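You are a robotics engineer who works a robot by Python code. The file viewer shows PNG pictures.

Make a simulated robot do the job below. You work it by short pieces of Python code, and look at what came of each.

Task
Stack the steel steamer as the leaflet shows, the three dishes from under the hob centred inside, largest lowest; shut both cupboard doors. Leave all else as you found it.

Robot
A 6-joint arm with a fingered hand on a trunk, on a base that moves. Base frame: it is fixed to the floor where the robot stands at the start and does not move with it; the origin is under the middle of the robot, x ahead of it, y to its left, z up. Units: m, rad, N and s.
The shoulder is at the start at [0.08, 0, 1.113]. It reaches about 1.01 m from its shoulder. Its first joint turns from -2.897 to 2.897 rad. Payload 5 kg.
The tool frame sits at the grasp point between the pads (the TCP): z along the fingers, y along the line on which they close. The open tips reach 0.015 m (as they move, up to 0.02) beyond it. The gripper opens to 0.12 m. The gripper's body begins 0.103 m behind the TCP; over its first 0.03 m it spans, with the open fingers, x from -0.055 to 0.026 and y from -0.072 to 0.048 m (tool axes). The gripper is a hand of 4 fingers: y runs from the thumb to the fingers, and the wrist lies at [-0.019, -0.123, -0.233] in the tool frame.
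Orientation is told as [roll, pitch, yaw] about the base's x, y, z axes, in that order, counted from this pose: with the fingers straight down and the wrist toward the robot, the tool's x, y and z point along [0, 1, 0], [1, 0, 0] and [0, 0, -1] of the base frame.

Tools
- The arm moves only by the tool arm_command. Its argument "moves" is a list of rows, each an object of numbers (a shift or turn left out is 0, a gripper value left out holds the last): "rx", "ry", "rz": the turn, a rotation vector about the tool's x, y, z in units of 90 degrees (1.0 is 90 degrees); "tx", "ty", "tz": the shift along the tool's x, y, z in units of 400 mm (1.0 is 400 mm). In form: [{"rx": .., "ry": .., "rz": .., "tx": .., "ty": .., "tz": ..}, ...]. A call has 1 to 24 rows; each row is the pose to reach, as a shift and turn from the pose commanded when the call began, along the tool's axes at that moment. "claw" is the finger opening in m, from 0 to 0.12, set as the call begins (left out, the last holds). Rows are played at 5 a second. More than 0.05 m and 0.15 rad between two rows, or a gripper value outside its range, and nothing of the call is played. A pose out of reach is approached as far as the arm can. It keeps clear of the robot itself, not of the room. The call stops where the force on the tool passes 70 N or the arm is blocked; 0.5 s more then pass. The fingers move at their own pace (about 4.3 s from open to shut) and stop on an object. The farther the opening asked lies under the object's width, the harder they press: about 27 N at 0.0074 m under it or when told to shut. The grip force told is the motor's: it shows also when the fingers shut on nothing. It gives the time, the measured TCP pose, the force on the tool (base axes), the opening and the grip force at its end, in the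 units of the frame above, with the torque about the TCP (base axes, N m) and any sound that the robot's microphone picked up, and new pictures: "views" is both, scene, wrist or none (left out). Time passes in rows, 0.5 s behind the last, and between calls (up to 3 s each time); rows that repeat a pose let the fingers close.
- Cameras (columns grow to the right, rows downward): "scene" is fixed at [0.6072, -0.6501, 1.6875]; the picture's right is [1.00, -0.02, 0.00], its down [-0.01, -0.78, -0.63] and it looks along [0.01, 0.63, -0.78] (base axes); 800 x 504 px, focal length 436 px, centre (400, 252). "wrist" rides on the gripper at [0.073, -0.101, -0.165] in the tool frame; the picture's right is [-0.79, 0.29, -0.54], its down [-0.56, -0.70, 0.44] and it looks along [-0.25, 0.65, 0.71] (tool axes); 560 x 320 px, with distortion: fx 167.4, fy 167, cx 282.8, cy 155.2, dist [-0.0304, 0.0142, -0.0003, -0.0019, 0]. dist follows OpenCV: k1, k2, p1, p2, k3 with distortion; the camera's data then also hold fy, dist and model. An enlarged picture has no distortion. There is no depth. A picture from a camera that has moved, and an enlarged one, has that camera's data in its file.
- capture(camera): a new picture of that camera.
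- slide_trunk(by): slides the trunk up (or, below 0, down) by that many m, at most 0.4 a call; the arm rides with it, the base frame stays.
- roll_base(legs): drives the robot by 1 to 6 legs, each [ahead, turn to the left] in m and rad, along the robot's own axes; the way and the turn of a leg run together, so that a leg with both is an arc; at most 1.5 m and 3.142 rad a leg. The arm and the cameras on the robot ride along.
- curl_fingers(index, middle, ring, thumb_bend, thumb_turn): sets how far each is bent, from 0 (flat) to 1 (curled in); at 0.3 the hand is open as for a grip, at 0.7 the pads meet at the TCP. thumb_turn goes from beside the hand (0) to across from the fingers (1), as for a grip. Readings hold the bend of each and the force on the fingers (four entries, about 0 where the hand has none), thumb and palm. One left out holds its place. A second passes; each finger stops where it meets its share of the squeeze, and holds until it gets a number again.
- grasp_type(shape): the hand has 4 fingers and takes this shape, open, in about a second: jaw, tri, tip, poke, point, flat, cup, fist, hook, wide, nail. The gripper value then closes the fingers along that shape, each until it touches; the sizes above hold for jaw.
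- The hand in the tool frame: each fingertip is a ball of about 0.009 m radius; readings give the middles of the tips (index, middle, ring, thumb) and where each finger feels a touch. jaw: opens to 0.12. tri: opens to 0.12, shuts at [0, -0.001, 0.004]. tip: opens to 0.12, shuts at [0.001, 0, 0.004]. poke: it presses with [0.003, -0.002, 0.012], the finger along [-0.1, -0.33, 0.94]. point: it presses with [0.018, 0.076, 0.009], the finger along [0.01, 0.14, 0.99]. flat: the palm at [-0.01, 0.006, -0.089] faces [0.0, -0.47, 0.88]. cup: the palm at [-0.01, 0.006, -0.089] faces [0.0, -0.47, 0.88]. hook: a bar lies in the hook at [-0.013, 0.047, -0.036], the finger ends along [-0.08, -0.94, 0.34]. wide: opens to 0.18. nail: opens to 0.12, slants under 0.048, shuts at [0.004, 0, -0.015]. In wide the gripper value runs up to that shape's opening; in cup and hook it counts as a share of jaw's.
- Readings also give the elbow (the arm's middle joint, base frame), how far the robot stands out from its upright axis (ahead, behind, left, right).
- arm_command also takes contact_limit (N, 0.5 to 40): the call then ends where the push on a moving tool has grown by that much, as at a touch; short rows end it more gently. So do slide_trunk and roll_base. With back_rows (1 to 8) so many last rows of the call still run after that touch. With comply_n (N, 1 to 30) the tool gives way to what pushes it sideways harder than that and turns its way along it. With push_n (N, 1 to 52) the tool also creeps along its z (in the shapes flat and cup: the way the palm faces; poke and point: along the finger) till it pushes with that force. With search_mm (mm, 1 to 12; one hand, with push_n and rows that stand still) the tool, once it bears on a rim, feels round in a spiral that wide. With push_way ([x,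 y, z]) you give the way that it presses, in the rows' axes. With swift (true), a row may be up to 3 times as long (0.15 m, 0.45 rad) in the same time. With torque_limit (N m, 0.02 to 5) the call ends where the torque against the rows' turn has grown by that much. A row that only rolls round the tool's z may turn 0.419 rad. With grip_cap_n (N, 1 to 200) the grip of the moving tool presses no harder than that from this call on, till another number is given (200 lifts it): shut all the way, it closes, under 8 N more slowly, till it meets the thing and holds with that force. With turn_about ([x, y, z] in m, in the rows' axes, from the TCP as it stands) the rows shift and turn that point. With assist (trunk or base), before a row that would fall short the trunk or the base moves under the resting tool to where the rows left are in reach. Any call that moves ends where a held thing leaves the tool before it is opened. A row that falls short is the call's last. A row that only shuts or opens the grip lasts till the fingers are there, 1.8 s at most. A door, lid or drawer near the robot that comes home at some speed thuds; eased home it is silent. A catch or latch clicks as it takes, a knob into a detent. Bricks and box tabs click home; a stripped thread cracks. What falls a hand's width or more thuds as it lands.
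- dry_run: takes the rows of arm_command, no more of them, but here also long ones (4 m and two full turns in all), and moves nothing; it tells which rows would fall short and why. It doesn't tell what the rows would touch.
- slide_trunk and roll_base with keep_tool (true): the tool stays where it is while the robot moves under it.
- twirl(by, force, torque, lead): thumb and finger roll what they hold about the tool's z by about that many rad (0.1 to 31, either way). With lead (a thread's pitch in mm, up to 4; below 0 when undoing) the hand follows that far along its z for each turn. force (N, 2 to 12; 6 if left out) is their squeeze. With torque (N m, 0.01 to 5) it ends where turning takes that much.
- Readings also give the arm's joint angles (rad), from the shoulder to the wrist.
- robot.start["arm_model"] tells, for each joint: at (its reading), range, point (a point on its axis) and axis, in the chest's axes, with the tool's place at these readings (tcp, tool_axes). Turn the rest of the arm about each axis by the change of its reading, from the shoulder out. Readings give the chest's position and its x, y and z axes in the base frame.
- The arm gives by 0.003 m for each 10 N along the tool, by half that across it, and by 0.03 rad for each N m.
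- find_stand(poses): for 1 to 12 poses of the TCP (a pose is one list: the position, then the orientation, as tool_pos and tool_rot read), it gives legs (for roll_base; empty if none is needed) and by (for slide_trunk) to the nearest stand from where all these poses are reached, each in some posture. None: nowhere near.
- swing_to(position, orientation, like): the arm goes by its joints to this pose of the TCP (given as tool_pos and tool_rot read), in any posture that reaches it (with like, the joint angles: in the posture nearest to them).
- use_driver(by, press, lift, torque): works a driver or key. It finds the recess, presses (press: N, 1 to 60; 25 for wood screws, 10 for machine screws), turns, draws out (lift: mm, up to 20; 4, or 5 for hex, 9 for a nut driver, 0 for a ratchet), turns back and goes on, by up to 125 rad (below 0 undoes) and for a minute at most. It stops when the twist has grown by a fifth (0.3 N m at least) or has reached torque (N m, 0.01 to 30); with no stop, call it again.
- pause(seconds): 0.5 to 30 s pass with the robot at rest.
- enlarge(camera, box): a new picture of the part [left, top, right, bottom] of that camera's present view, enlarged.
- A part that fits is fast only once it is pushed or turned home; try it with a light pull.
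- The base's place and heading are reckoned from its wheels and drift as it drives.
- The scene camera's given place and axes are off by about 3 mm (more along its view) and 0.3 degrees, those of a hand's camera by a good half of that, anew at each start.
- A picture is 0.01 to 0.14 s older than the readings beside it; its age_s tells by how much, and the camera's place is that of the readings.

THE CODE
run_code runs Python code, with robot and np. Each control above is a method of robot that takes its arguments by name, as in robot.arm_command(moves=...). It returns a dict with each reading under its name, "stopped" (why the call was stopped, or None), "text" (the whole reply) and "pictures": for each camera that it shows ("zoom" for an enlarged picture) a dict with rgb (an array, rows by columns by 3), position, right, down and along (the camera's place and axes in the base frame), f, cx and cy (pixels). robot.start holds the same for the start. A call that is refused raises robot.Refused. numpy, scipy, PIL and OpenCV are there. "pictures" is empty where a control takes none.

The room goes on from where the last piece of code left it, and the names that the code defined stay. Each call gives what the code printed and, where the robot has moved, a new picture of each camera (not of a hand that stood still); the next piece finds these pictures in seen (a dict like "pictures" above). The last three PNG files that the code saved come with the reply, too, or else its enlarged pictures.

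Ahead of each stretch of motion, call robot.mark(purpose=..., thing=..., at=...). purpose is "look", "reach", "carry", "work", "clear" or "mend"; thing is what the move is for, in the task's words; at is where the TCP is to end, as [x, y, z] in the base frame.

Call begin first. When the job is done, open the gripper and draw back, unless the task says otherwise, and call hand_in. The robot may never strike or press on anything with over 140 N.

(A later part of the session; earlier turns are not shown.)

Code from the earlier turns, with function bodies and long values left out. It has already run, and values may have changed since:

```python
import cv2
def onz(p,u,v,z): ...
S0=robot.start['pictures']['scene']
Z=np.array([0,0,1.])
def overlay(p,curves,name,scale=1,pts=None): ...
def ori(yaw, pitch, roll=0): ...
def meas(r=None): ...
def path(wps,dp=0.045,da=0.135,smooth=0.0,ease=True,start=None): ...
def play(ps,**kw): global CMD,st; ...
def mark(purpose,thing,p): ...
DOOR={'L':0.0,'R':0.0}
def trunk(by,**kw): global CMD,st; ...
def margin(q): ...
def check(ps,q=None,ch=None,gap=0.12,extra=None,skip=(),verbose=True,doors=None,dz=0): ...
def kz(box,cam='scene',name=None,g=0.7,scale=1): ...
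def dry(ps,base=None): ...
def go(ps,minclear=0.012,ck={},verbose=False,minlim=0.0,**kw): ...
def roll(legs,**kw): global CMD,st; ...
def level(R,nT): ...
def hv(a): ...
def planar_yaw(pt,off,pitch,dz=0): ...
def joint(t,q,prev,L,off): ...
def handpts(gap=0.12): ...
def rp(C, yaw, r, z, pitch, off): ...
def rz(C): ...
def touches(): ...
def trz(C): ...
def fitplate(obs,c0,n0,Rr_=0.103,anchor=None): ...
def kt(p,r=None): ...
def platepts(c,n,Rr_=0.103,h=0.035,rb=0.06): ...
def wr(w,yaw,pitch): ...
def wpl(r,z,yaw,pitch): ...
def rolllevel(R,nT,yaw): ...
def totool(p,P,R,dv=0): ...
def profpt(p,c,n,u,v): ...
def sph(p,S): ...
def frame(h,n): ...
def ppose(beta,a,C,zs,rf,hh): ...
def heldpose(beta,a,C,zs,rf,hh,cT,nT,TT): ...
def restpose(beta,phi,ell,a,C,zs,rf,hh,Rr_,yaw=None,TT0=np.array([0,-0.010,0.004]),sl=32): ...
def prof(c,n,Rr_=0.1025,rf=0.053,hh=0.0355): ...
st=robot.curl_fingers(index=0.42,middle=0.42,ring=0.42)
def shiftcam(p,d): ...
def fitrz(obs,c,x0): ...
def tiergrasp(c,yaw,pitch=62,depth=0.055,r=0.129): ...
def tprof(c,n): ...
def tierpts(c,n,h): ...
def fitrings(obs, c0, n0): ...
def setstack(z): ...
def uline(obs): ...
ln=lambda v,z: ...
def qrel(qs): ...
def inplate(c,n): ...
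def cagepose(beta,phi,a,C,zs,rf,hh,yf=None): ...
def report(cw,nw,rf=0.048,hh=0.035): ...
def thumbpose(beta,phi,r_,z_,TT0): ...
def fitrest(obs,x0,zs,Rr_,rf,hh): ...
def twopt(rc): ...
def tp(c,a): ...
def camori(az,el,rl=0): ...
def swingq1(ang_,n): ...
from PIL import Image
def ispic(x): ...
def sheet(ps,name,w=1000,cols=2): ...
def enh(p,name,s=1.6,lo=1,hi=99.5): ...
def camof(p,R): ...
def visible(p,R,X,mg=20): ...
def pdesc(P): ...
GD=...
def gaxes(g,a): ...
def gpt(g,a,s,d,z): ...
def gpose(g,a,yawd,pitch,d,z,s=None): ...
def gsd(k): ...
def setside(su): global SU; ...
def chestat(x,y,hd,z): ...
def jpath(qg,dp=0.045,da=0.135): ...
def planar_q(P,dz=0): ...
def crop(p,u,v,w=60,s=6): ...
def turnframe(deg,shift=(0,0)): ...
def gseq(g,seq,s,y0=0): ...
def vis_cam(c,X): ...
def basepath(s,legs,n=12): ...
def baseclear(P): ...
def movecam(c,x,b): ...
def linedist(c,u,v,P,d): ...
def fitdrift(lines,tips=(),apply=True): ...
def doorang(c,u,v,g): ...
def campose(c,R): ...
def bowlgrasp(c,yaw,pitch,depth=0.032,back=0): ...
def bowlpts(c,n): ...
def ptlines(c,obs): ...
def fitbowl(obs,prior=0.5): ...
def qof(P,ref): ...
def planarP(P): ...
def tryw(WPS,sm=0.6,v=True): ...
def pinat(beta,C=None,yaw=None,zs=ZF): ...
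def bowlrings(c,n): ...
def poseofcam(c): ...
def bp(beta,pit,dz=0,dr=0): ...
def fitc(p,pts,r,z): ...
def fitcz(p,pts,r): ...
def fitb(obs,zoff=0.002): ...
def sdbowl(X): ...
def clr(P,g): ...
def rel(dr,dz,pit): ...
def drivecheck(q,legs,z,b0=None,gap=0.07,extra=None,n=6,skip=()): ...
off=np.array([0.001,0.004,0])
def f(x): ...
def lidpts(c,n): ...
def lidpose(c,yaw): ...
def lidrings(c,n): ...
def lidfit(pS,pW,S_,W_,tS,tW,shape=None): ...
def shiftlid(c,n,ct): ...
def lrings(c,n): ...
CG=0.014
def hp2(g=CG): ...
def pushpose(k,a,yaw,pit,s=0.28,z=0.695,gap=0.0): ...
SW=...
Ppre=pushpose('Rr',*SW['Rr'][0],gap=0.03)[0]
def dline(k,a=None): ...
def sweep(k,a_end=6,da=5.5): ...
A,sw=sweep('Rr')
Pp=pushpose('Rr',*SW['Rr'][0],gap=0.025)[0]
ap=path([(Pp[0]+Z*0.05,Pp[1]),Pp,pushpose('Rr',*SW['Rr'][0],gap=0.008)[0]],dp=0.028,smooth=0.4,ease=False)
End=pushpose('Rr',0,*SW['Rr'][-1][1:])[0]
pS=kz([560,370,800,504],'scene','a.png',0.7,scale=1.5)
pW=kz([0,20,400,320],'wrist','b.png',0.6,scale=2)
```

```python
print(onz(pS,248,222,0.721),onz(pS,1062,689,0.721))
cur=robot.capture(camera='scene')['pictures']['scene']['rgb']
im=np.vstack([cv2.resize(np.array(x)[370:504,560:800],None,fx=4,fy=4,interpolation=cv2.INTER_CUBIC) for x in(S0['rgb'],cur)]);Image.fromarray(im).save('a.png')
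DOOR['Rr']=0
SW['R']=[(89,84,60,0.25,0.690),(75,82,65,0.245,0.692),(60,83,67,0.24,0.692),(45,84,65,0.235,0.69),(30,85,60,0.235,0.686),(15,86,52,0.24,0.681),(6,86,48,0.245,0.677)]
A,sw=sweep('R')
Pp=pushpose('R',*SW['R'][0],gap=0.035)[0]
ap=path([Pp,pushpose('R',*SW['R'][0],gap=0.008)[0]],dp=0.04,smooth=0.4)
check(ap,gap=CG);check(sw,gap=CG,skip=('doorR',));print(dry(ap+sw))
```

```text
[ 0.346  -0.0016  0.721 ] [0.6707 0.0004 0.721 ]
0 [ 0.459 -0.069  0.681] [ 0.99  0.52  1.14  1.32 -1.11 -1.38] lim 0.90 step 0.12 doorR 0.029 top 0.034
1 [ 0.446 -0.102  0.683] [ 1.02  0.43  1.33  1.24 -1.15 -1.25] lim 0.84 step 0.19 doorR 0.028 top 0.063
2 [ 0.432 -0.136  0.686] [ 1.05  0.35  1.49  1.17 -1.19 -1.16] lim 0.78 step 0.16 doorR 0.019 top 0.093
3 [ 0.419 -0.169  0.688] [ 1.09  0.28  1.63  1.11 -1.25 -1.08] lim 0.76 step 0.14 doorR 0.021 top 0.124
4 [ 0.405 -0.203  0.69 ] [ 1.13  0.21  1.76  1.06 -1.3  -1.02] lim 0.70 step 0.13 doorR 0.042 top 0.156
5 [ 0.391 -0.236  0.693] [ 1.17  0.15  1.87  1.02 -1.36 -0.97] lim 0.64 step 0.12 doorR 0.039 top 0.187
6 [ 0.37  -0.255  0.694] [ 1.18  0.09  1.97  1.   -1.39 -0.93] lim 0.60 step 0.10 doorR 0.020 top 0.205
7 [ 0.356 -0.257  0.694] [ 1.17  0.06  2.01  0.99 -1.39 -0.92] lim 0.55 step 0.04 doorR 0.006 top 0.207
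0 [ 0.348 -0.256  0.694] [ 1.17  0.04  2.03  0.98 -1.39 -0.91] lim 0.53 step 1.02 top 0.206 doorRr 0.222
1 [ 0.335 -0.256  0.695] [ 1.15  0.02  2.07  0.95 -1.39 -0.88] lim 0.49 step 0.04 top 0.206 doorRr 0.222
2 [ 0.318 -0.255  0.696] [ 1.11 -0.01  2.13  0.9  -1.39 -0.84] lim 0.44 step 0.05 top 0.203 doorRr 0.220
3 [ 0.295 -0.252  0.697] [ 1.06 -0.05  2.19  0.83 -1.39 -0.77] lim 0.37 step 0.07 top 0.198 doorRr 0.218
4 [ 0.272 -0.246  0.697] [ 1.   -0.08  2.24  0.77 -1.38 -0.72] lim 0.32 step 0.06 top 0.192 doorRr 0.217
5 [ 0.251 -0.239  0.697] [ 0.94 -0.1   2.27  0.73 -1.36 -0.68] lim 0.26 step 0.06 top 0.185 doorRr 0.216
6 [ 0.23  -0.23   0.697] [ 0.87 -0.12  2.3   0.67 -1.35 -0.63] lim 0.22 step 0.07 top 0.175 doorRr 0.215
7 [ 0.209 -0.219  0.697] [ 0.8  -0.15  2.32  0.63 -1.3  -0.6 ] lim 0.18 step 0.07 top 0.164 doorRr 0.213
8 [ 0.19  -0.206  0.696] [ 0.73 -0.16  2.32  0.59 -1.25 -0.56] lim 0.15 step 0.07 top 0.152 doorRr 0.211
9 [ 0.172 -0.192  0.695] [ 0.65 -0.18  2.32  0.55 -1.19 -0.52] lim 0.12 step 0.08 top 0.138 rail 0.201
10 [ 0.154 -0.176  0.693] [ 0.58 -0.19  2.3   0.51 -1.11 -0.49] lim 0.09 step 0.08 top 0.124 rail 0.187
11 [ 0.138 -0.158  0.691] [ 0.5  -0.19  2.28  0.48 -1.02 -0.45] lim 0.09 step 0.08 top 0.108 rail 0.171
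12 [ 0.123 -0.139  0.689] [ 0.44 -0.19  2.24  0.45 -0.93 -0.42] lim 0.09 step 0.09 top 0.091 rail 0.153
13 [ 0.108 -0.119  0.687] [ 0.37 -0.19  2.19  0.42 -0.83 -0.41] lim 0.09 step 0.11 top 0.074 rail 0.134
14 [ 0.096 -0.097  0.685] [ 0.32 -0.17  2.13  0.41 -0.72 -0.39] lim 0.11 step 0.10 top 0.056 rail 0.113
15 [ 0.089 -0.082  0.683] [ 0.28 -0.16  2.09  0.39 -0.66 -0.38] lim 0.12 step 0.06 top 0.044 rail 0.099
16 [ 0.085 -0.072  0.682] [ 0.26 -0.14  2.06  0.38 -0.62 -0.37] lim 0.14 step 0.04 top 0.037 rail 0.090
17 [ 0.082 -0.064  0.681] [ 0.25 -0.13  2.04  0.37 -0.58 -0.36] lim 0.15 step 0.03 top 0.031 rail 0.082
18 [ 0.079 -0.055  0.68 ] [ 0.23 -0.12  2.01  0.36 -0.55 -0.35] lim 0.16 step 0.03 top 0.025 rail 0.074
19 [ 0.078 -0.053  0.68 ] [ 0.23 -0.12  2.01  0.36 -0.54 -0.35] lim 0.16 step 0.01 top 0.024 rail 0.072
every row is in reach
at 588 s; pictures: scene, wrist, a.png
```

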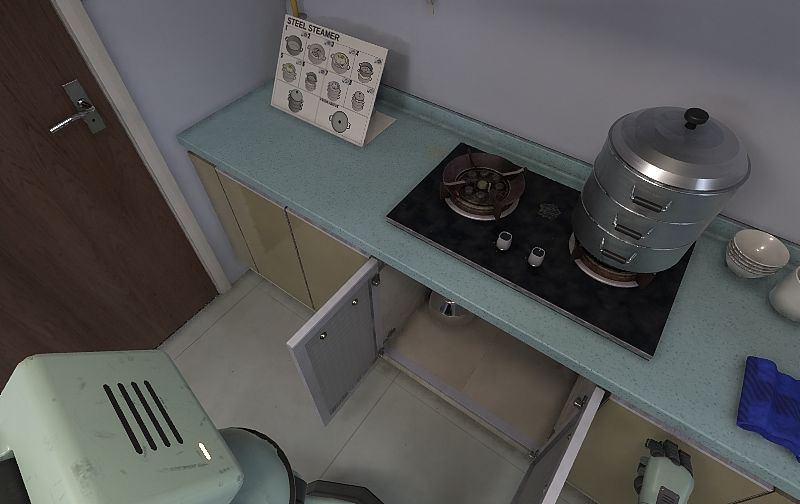

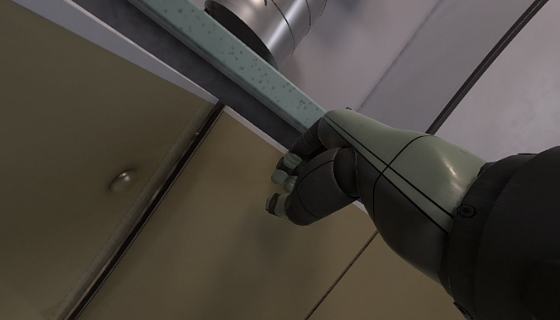

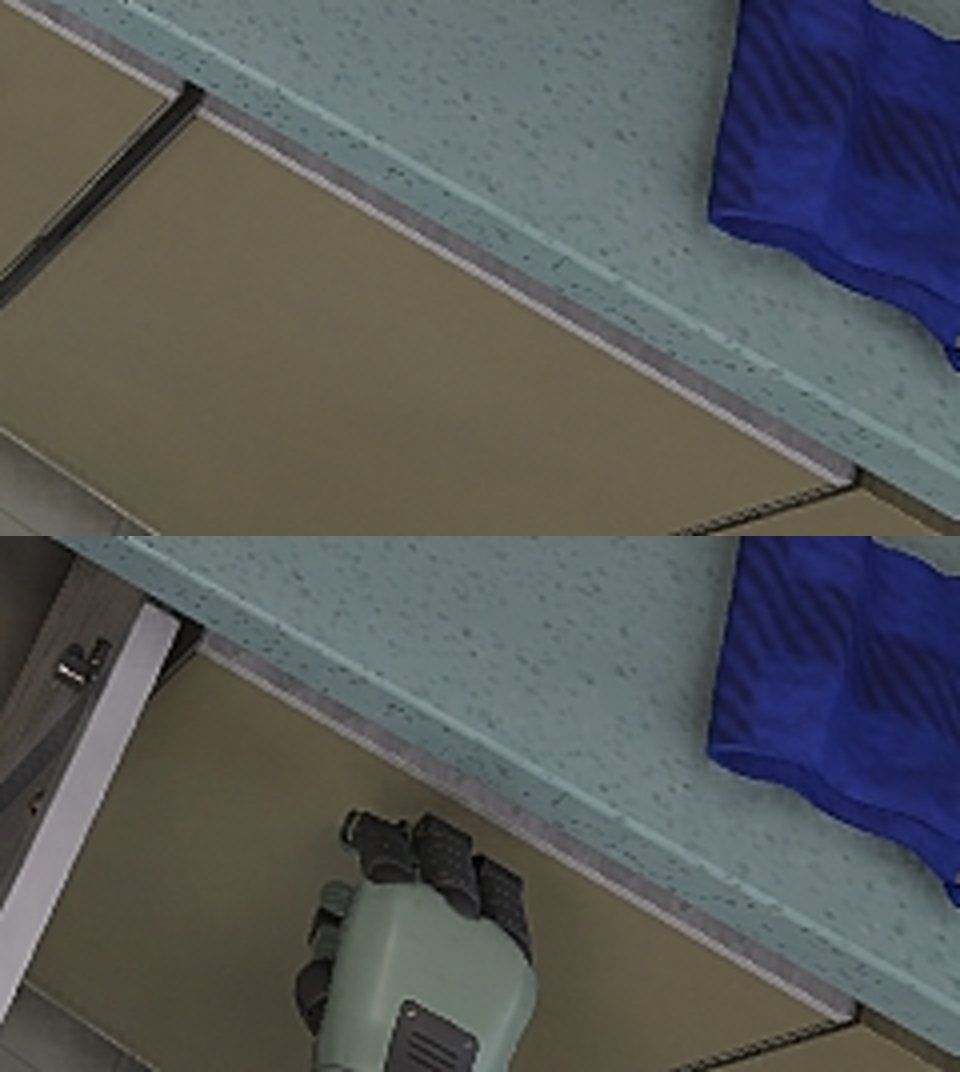

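```python
ap=path([(np.array([0.44,-0.16,0.69]),ori(90,55)),Pp,pushpose('R',*SW['R'][0],gap=0.008)[0]],dp=0.04,smooth=0.5)
mark('reach','right cupboard door under the hob',sw[0][0])
o=check(ap,gap=CG,verbose=False);print([round(x[1],3) for x in o]);assert min(x[1] for x in o)>0.004
play(ap+sw[:1])
mark('work','right cupboard door under the hob',sw[-1][0])
play(sw[1:])
pS=kz([340,240,640,480],'scene','a.png',0.7,scale=1.5)
```

```text
[np.float64(0.031), np.float64(0.038), np.float64(0.034), np.float64(0.033), np.float64(0.047), np.float64(0.042), np.float64(0.02), np.float64(0.006)]
t 590.5 stop: None | p [ 0.3472 -0.2594  0.6962] err mm [-0.8 -3.   1.8] deg [0.21 0.13 0.21] F [ 0.2  0.4 -0.4] T [ 0.03  0.01 -0.01] gap 0.0132 grip 0.0 ff [0.0, 0.0, 0.0, 0.0, 0.0, 0.1] q [1.169, 0.04, 0.0, 2.035, 0.986, -1.391, -0.915] chest z 1.1096
   > joints allow a turn about the tool's z of: [2.269, -1.047]
t 594.6 stop: None | p [ 0.0767 -0.0559  0.6791] err mm [-1.2 -2.6 -0.5] deg [-0.07 -0.21  0.05] F [ 0.9 -0.   0.7] T [-0.02 -0.03  0.  ] gap 0.0133 grip 0.0 ff [0.1, 0.1, 0.0, 0.1, 0.0, 0.0] q [0.225, -0.122, 0.0, 2.011, 0.36, -0.541, -0.351] chest z 1.1096
   > joints allow a turn about the tool's z of: [0.0, -2.269]
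   > heard: click
at 595 s; pictures: scene, wrist, a.png
```

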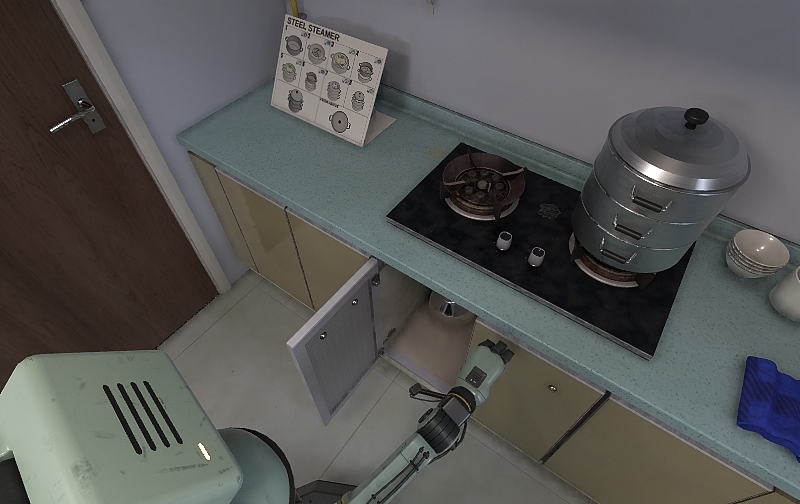

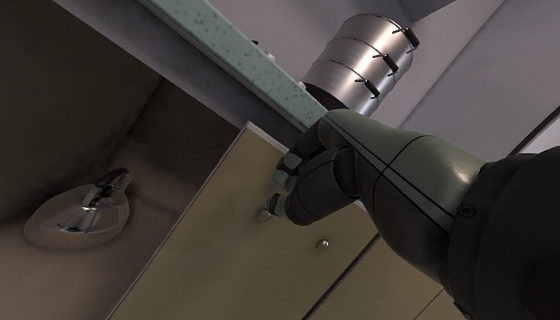

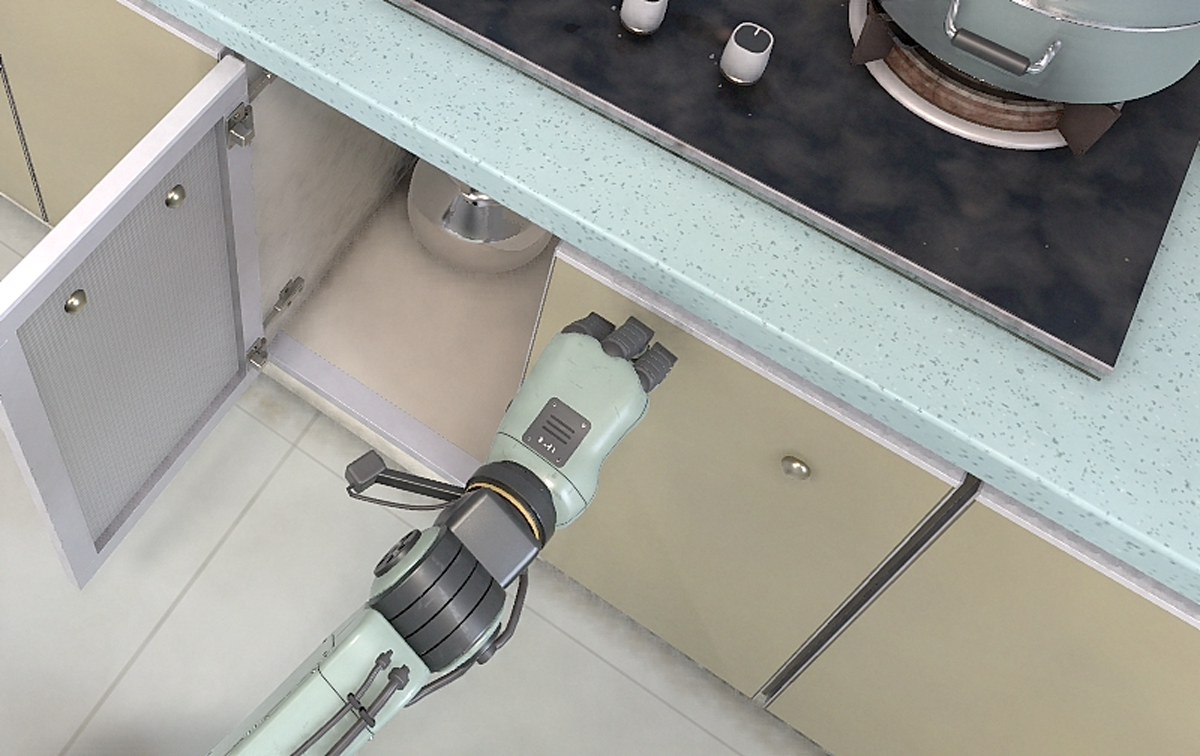

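```python
print(onz(pS,555,251,0.721),onz(pS,962,484,0.721))
DOOR['R']=0
pD=kz([270,245,400,430],'scene',None,0.7);overlay(pD,[dline('L')+off],'a.png')
SW['L']=[(92,104,70,0.25,0.690),(75,101,70,0.245,0.692),(60,99,68,0.24,0.692),(45,98,65,0.235,0.69),(30,97,60,0.235,0.686),(15,96,52,0.24,0.681),(6,95,48,0.245,0.677)]
A,sw=sweep('L')
Pp=pushpose('L',*SW['L'][0],gap=0.03)[0]
ap=path([(np.array([0.0,-0.125,0.71]),ori(90,56)),(np.array([-0.25,-0.21,0.775]),ori(100,66)),(Pp[0]+Z*0.08,Pp[1]),Pp,pushpose('L',*SW['L'][0],gap=0.008)[0]],dp=0.044,smooth=0.5)
check(ap,gap=CG);check(sw,gap=CG,skip=('doorL',));print(dry(ap+sw))
```

```text
[ 0.0026 -0.0018  0.721 ] [0.3347 0.0004 0.721 ]
0 [ 0.061 -0.069  0.686] [ 0.2  -0.15  2.08  0.3  -0.61 -0.29] lim 0.13 step 0.07 top 0.031 doorR 0.038
1 [ 0.031 -0.096  0.698] [ 0.13 -0.19  2.19  0.2  -0.72 -0.19] lim 0.09 step 0.12 top 0.052 doorR 0.064
2 [-0.001 -0.121  0.709] [ 0.05 -0.23  2.3   0.1  -0.83 -0.1 ] lim 0.05 step 0.11 top 0.073 doorR 0.089
3 [-0.038 -0.138  0.72 ] [-0.07 -0.24  2.36 -0.02 -0.91  0.01] lim 0.04 step 0.12 top 0.087 doorR 0.109
4 [-0.078 -0.151  0.73 ] [-0.21 -0.23  2.41 -0.14 -1.    0.12] lim 0.05 step 0.14 top 0.099 doorR 0.132
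5 [-0.117 -0.165  0.74 ] [-0.35 -0.21  2.45 -0.25 -1.1   0.21] lim 0.07 step 0.14 top 0.111 doorR 0.161
6 [-0.156 -0.178  0.75 ] [-0.49 -0.17  2.47 -0.34 -1.21  0.27] lim 0.10 step 0.14 top 0.123 doorL 0.152
7 [-0.195 -0.191  0.761] [-0.62 -0.11  2.47 -0.41 -1.33  0.32] lim 0.09 step 0.13 doorL 0.119 top 0.134
8 [-0.234 -0.204  0.77 ] [-0.74 -0.04  2.46 -0.48 -1.43  0.35] lim 0.10 step 0.12 doorL 0.087 top 0.146
9 [-0.274 -0.217  0.775] [-0.85  0.02  2.43 -0.54 -1.5   0.39] lim 0.14 step 0.11 doorL 0.061 top 0.158
10 [-0.315 -0.229  0.775] [-0.95  0.08  2.37 -0.6  -1.55  0.43] lim 0.20 step 0.10 doorL 0.038 top 0.169
11 [-0.356 -0.241  0.776] [-1.03  0.14  2.3  -0.65 -1.58  0.47] lim 0.27 step 0.09 doorL 0.037 top 0.179
12 [-0.397 -0.252  0.773] [-1.11  0.2   2.22 -0.68 -1.6   0.51] lim 0.35 step 0.08 doorL 0.052 top 0.190
13 [-0.414 -0.257  0.738] [-1.13  0.17  2.13 -0.69 -1.53  0.6 ] lim 0.43 step 0.08 doorL 0.034 top 0.194
14 [-0.407 -0.258  0.705] [-1.13  0.11  2.1  -0.69 -1.45  0.65] lim 0.47 step 0.08 doorL 0.021 top 0.195
15 [-0.393 -0.258  0.696] [-1.11  0.07  2.12 -0.68 -1.43  0.65] lim 0.45 step 0.04 doorL 0.007 top 0.196
0 [-0.385 -0.258  0.696] [-1.1   0.06  2.14 -0.67 -1.43  0.65] lim 0.43 step 1.32 top 0.196 cabL 0.213
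1 [-0.374 -0.259  0.696] [-1.09  0.04  2.16 -0.67 -1.43  0.64] lim 0.40 step 0.02 top 0.197 cabL 0.213
2 [-0.358 -0.259  0.697] [-1.07  0.01  2.2  -0.67 -1.43  0.63] lim 0.37 step 0.03 top 0.197 cabL 0.213
3 [-0.336 -0.257  0.697] [-1.04 -0.03  2.24 -0.65 -1.43  0.62] lim 0.33 step 0.04 top 0.195 cabL 0.212
4 [-0.314 -0.254  0.698] [-1.   -0.06  2.28 -0.64 -1.42  0.6 ] lim 0.29 step 0.04 top 0.192 cabL 0.209
5 [-0.293 -0.248  0.698] [-0.96 -0.1   2.31 -0.63 -1.39  0.59] lim 0.26 step 0.04 top 0.187 cabL 0.207
6 [-0.273 -0.24   0.698] [-0.9  -0.13  2.33 -0.61 -1.35  0.57] lim 0.22 step 0.05 top 0.180 cabL 0.205
7 [-0.253 -0.231  0.697] [-0.84 -0.16  2.34 -0.58 -1.3   0.54] lim 0.18 step 0.06 top 0.171 cabL 0.204
8 [-0.233 -0.219  0.696] [-0.77 -0.18  2.35 -0.54 -1.24  0.51] lim 0.14 step 0.07 top 0.161 cabL 0.203
9 [-0.215 -0.206  0.695] [-0.7  -0.2   2.35 -0.5  -1.18  0.47] lim 0.10 step 0.07 top 0.148 cabL 0.201
10 [-0.197 -0.191  0.694] [-0.62 -0.21  2.34 -0.45 -1.11  0.43] lim 0.07 step 0.08 top 0.135 rail 0.198
11 [-0.179 -0.175  0.692] [-0.55 -0.22  2.32 -0.41 -1.03  0.39] lim 0.06 step 0.08 top 0.121 rail 0.184
12 [-0.163 -0.157  0.691] [-0.47 -0.22  2.29 -0.36 -0.95  0.34] lim 0.06 step 0.08 top 0.104 rail 0.167
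13 [-0.147 -0.137  0.688] [-0.4  -0.22  2.24 -0.32 -0.85  0.31] lim 0.06 step 0.11 top 0.088 rail 0.149
14 [-0.133 -0.115  0.686] [-0.34 -0.2   2.19 -0.28 -0.74  0.27] lim 0.08 step 0.10 top 0.069 doorR 0.128
15 [-0.123 -0.094  0.684] [-0.29 -0.18  2.13 -0.25 -0.66  0.24] lim 0.10 step 0.09 top 0.052 doorR 0.108
16 [-0.117 -0.081  0.683] [-0.27 -0.16  2.09 -0.23 -0.61  0.22] lim 0.12 step 0.05 top 0.041 doorR 0.095
17 [-0.113 -0.071  0.682] [-0.25 -0.15  2.06 -0.23 -0.58  0.22] lim 0.13 step 0.03 top 0.034 doorR 0.087
18 [-0.11  -0.063  0.68 ] [-0.24 -0.14  2.04 -0.22 -0.55  0.21] lim 0.14 step 0.03 top 0.028 rail 0.079
19 [-0.108 -0.056  0.68 ] [-0.23 -0.13  2.01 -0.22 -0.52  0.21] lim 0.15 step 0.03 top 0.024 rail 0.072
every row is in reach
at 595 s; pictures: scene, wrist, a.png
```

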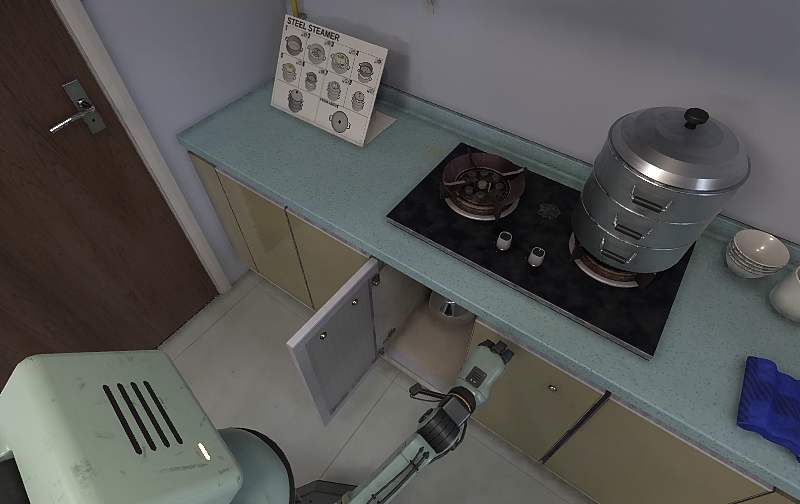

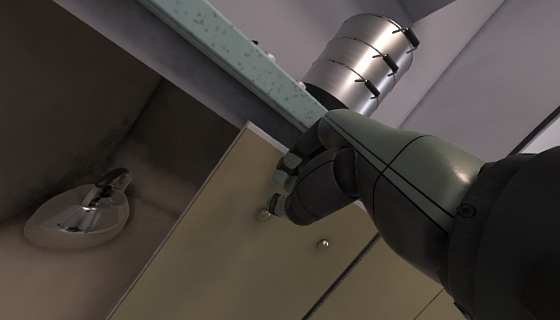

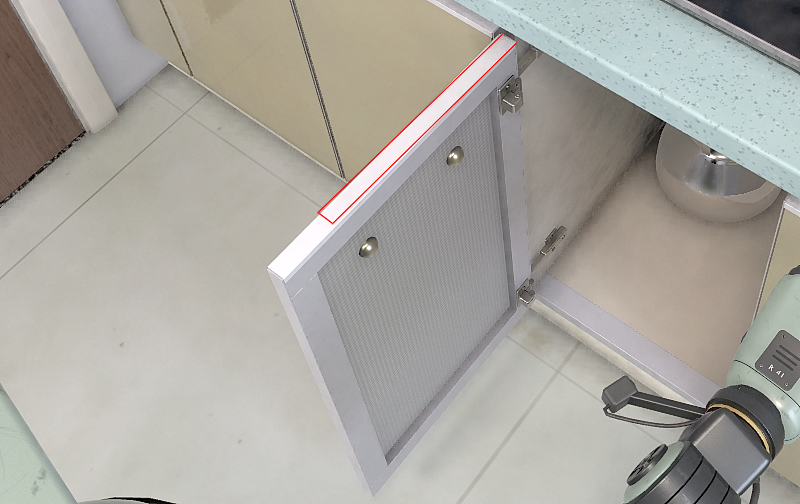

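```python
mark('reach','left cupboard door under the hob',sw[0][0])
play(ap+sw[:1])
mark('work','left cupboard door under the hob',sw[-1][0])
play(sw[1:])
pS=kz([340,240,640,480],'scene','a.png',0.7,scale=1.5)
```

```text
t 598.5 stop: None | p [-0.3869 -0.2612  0.6941] err mm [-2.4 -2.7 -1.7] deg [ 0.12 -0.25  0.14] F [ 0.3 -0.   0.3] T [-0.   -0.01  0.  ] gap 0.0133 grip 0.1 ff [0.1, 0.0, 0.1, 0.0, 0.0, 0.0] q [-1.107, 0.054, 0.0, 2.135, -0.677, -1.424, 0.649] chest z 1.1096
   > joints allow a turn about the tool's z of: [1.047, -2.094]
t 602.9 stop: None | p [-0.1092 -0.0575  0.6793] err mm [-1.6 -2.  -0.3] deg [-0.19  0.15  0.16] F [ 0.1 -0.1 -0.4] T [-0.02 -0.03  0.01] gap 0.0133 grip 0.1 ff [0.1, 0.1, 0.1, 0.0, 0.0, 0.0] q [-0.234, -0.129, 0.0, 2.018, -0.225, -0.527, 0.22] chest z 1.1096
   > joints allow a turn about the tool's z of: [0.0, 0.0]
   > heard: click
at 603 s; pictures: scene, wrist, a.png
```

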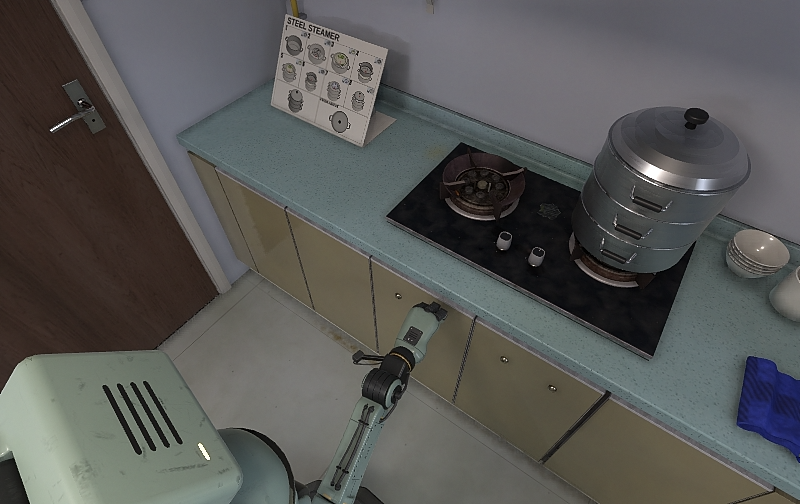

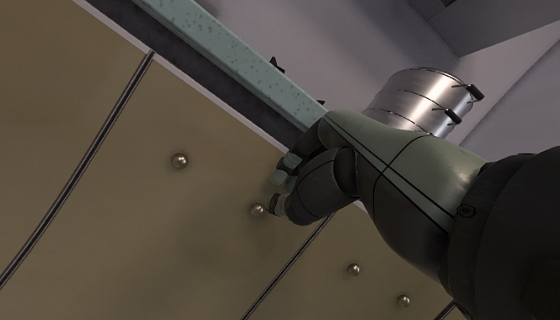

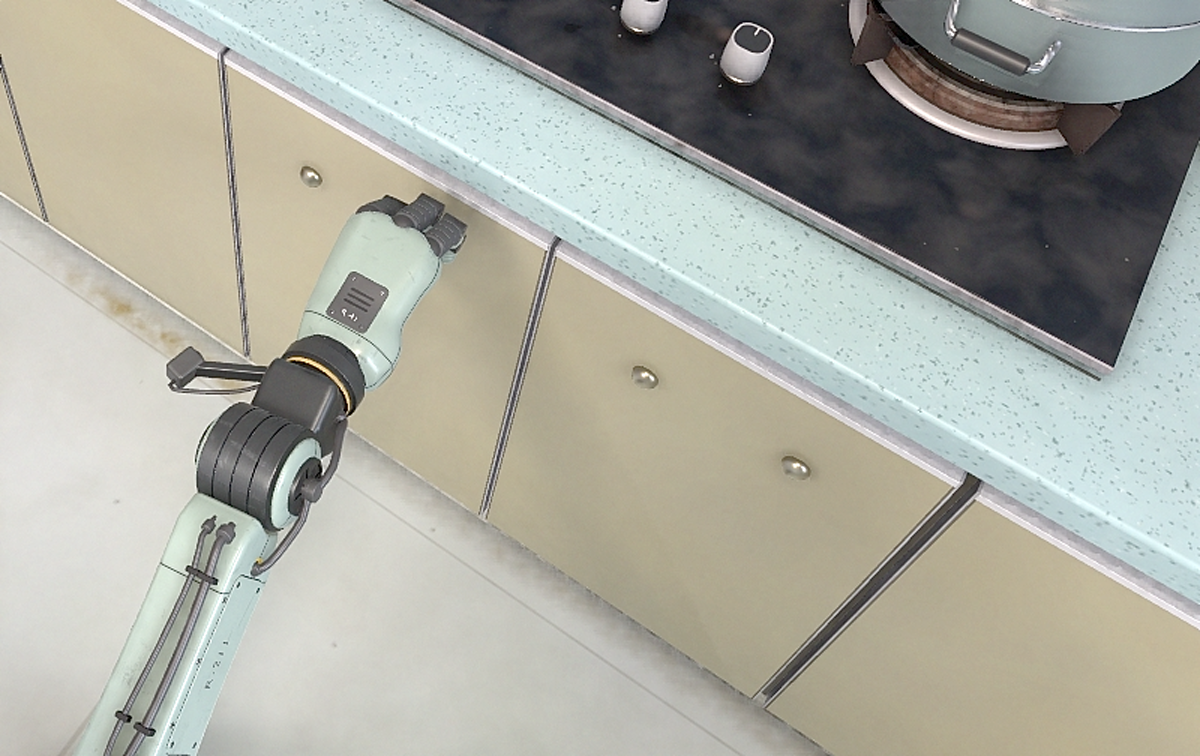

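```python
DOOR['L']=0
F_=(np.array([-0.19,-0.225,0.69]),ori(104,72))
ps=path([F_],dp=0.03)
o=check(ps,gap=0.03,verbose=False);print([round(x[1],3) for x in o]);check(ps[-1:],gap=0.12)
mark('clear','cupboard doors',F_[0])
go(ps,ck=dict(gap=0.03),claw=0.12)
cur=robot.capture(camera='scene')['pictures']['scene']['rgb']
a0=np.array(S0['rgb']).astype(float);a1_=np.array(cur).astype(float)
df=np.clip(np.abs(cv2.GaussianBlur(a0,(3,3),0)-cv2.GaussianBlur(a1_,(3,3),0))*5,0,255).astype(np.uint8)
Image.fromarray(np.vstack([np.array(S0['rgb']),np.array(cur)])).save('a.png');Image.fromarray(df).save('b.png')
_=kz([565,85,785,290],'scene','c.png',0.8,scale=1.5)
```

```text
[np.float64(0.029), np.float64(0.048), np.float64(0.068), np.float64(0.089), np.float64(0.111), np.float64(0.132), np.float64(0.149), np.float64(0.158)]
0 [-0.19  -0.225  0.69 ] [-0.55 -0.22  2.42 -0.24 -1.27  0.23] lim 0.06 step 0.74 top 0.133 doorL 0.144
rows 8 clear 0.029 lim 0.06 step 0.11 every row is in reach
t 605.0 stop: None | p [-0.1913 -0.2255  0.6891] err mm [-1.3 -0.5 -0.9] deg [ 0.12 -0.03  0.22] F [-0.3  0.  -0.3] T [0.02 0.01 0.03] gap 0.1182 grip 0.1 ff [0.0, 0.0, 0.0, 0.1, 0.0, 0.1] q [-0.555, -0.225, 0.0, 2.421, -0.237, -1.26, 0.234] chest z 1.1096
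   > joints allow a turn about the tool's z of: [1.222, -1.571]
at 605 s; pictures: scene, wrist, a.png, b.png, c.png
```

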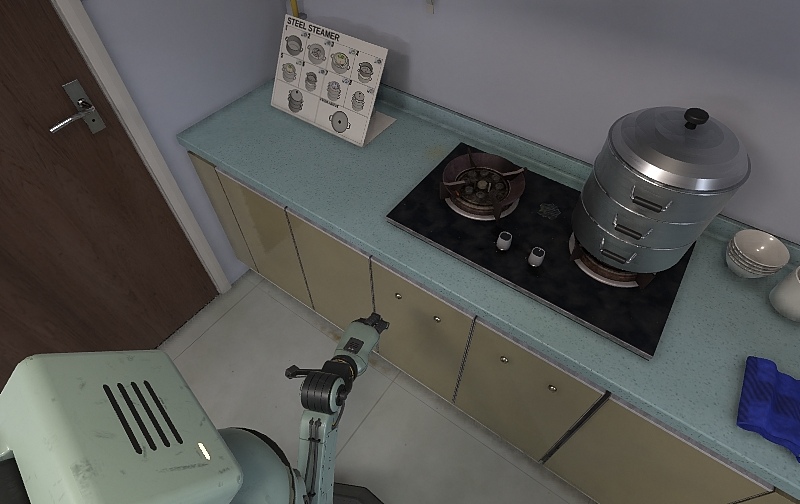

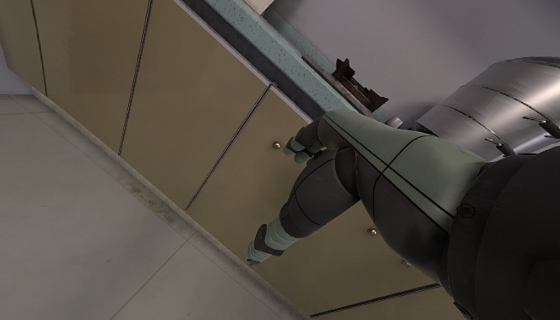

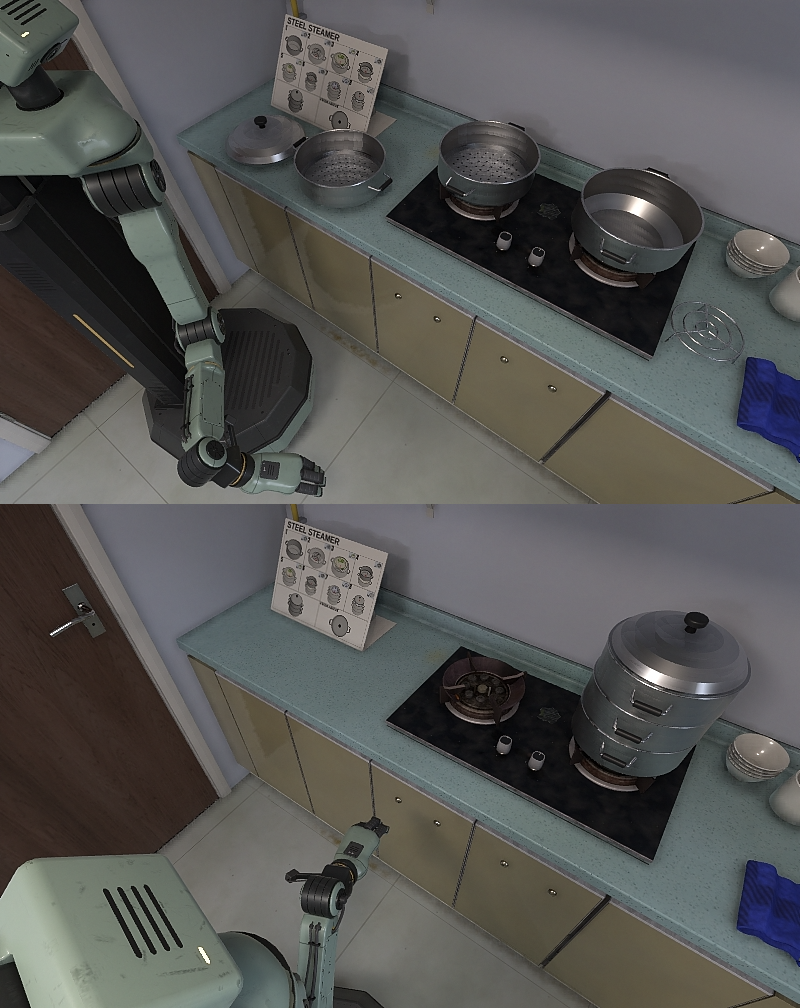

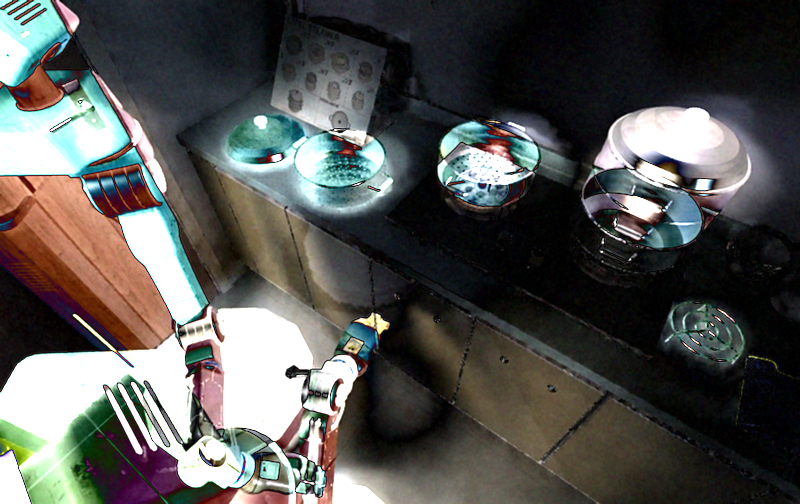

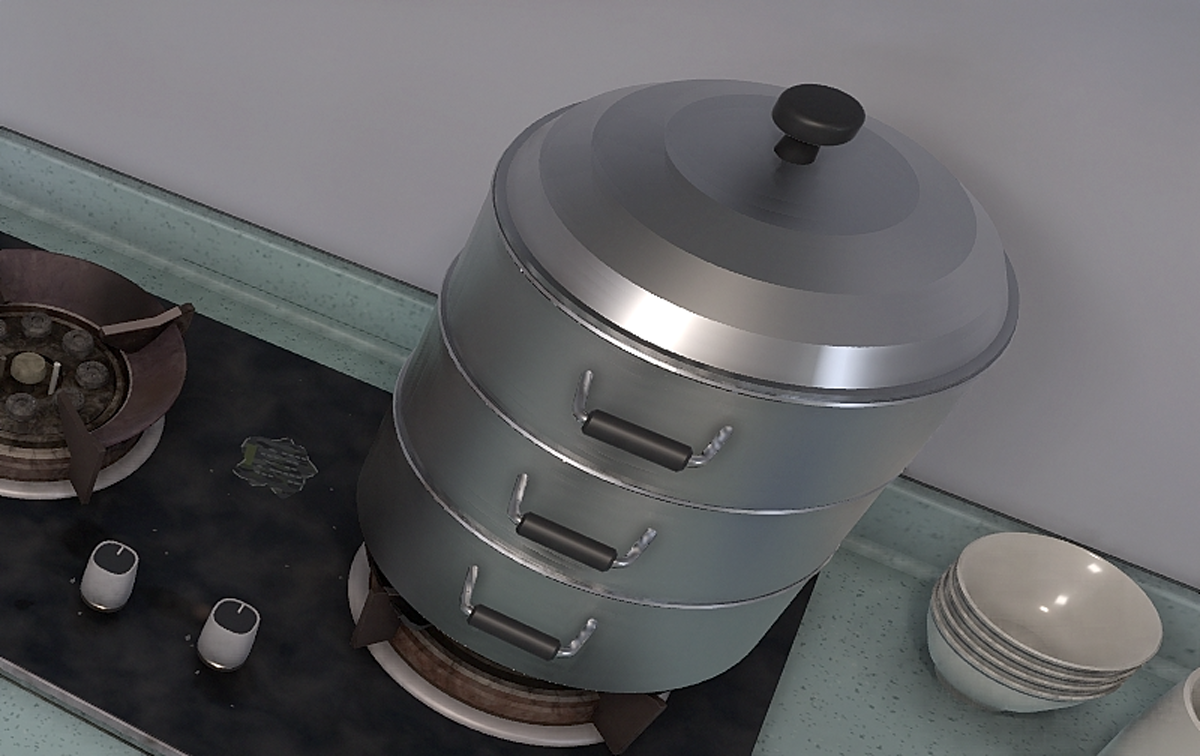

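Request:
hand_in()

```text
Handed in.
```

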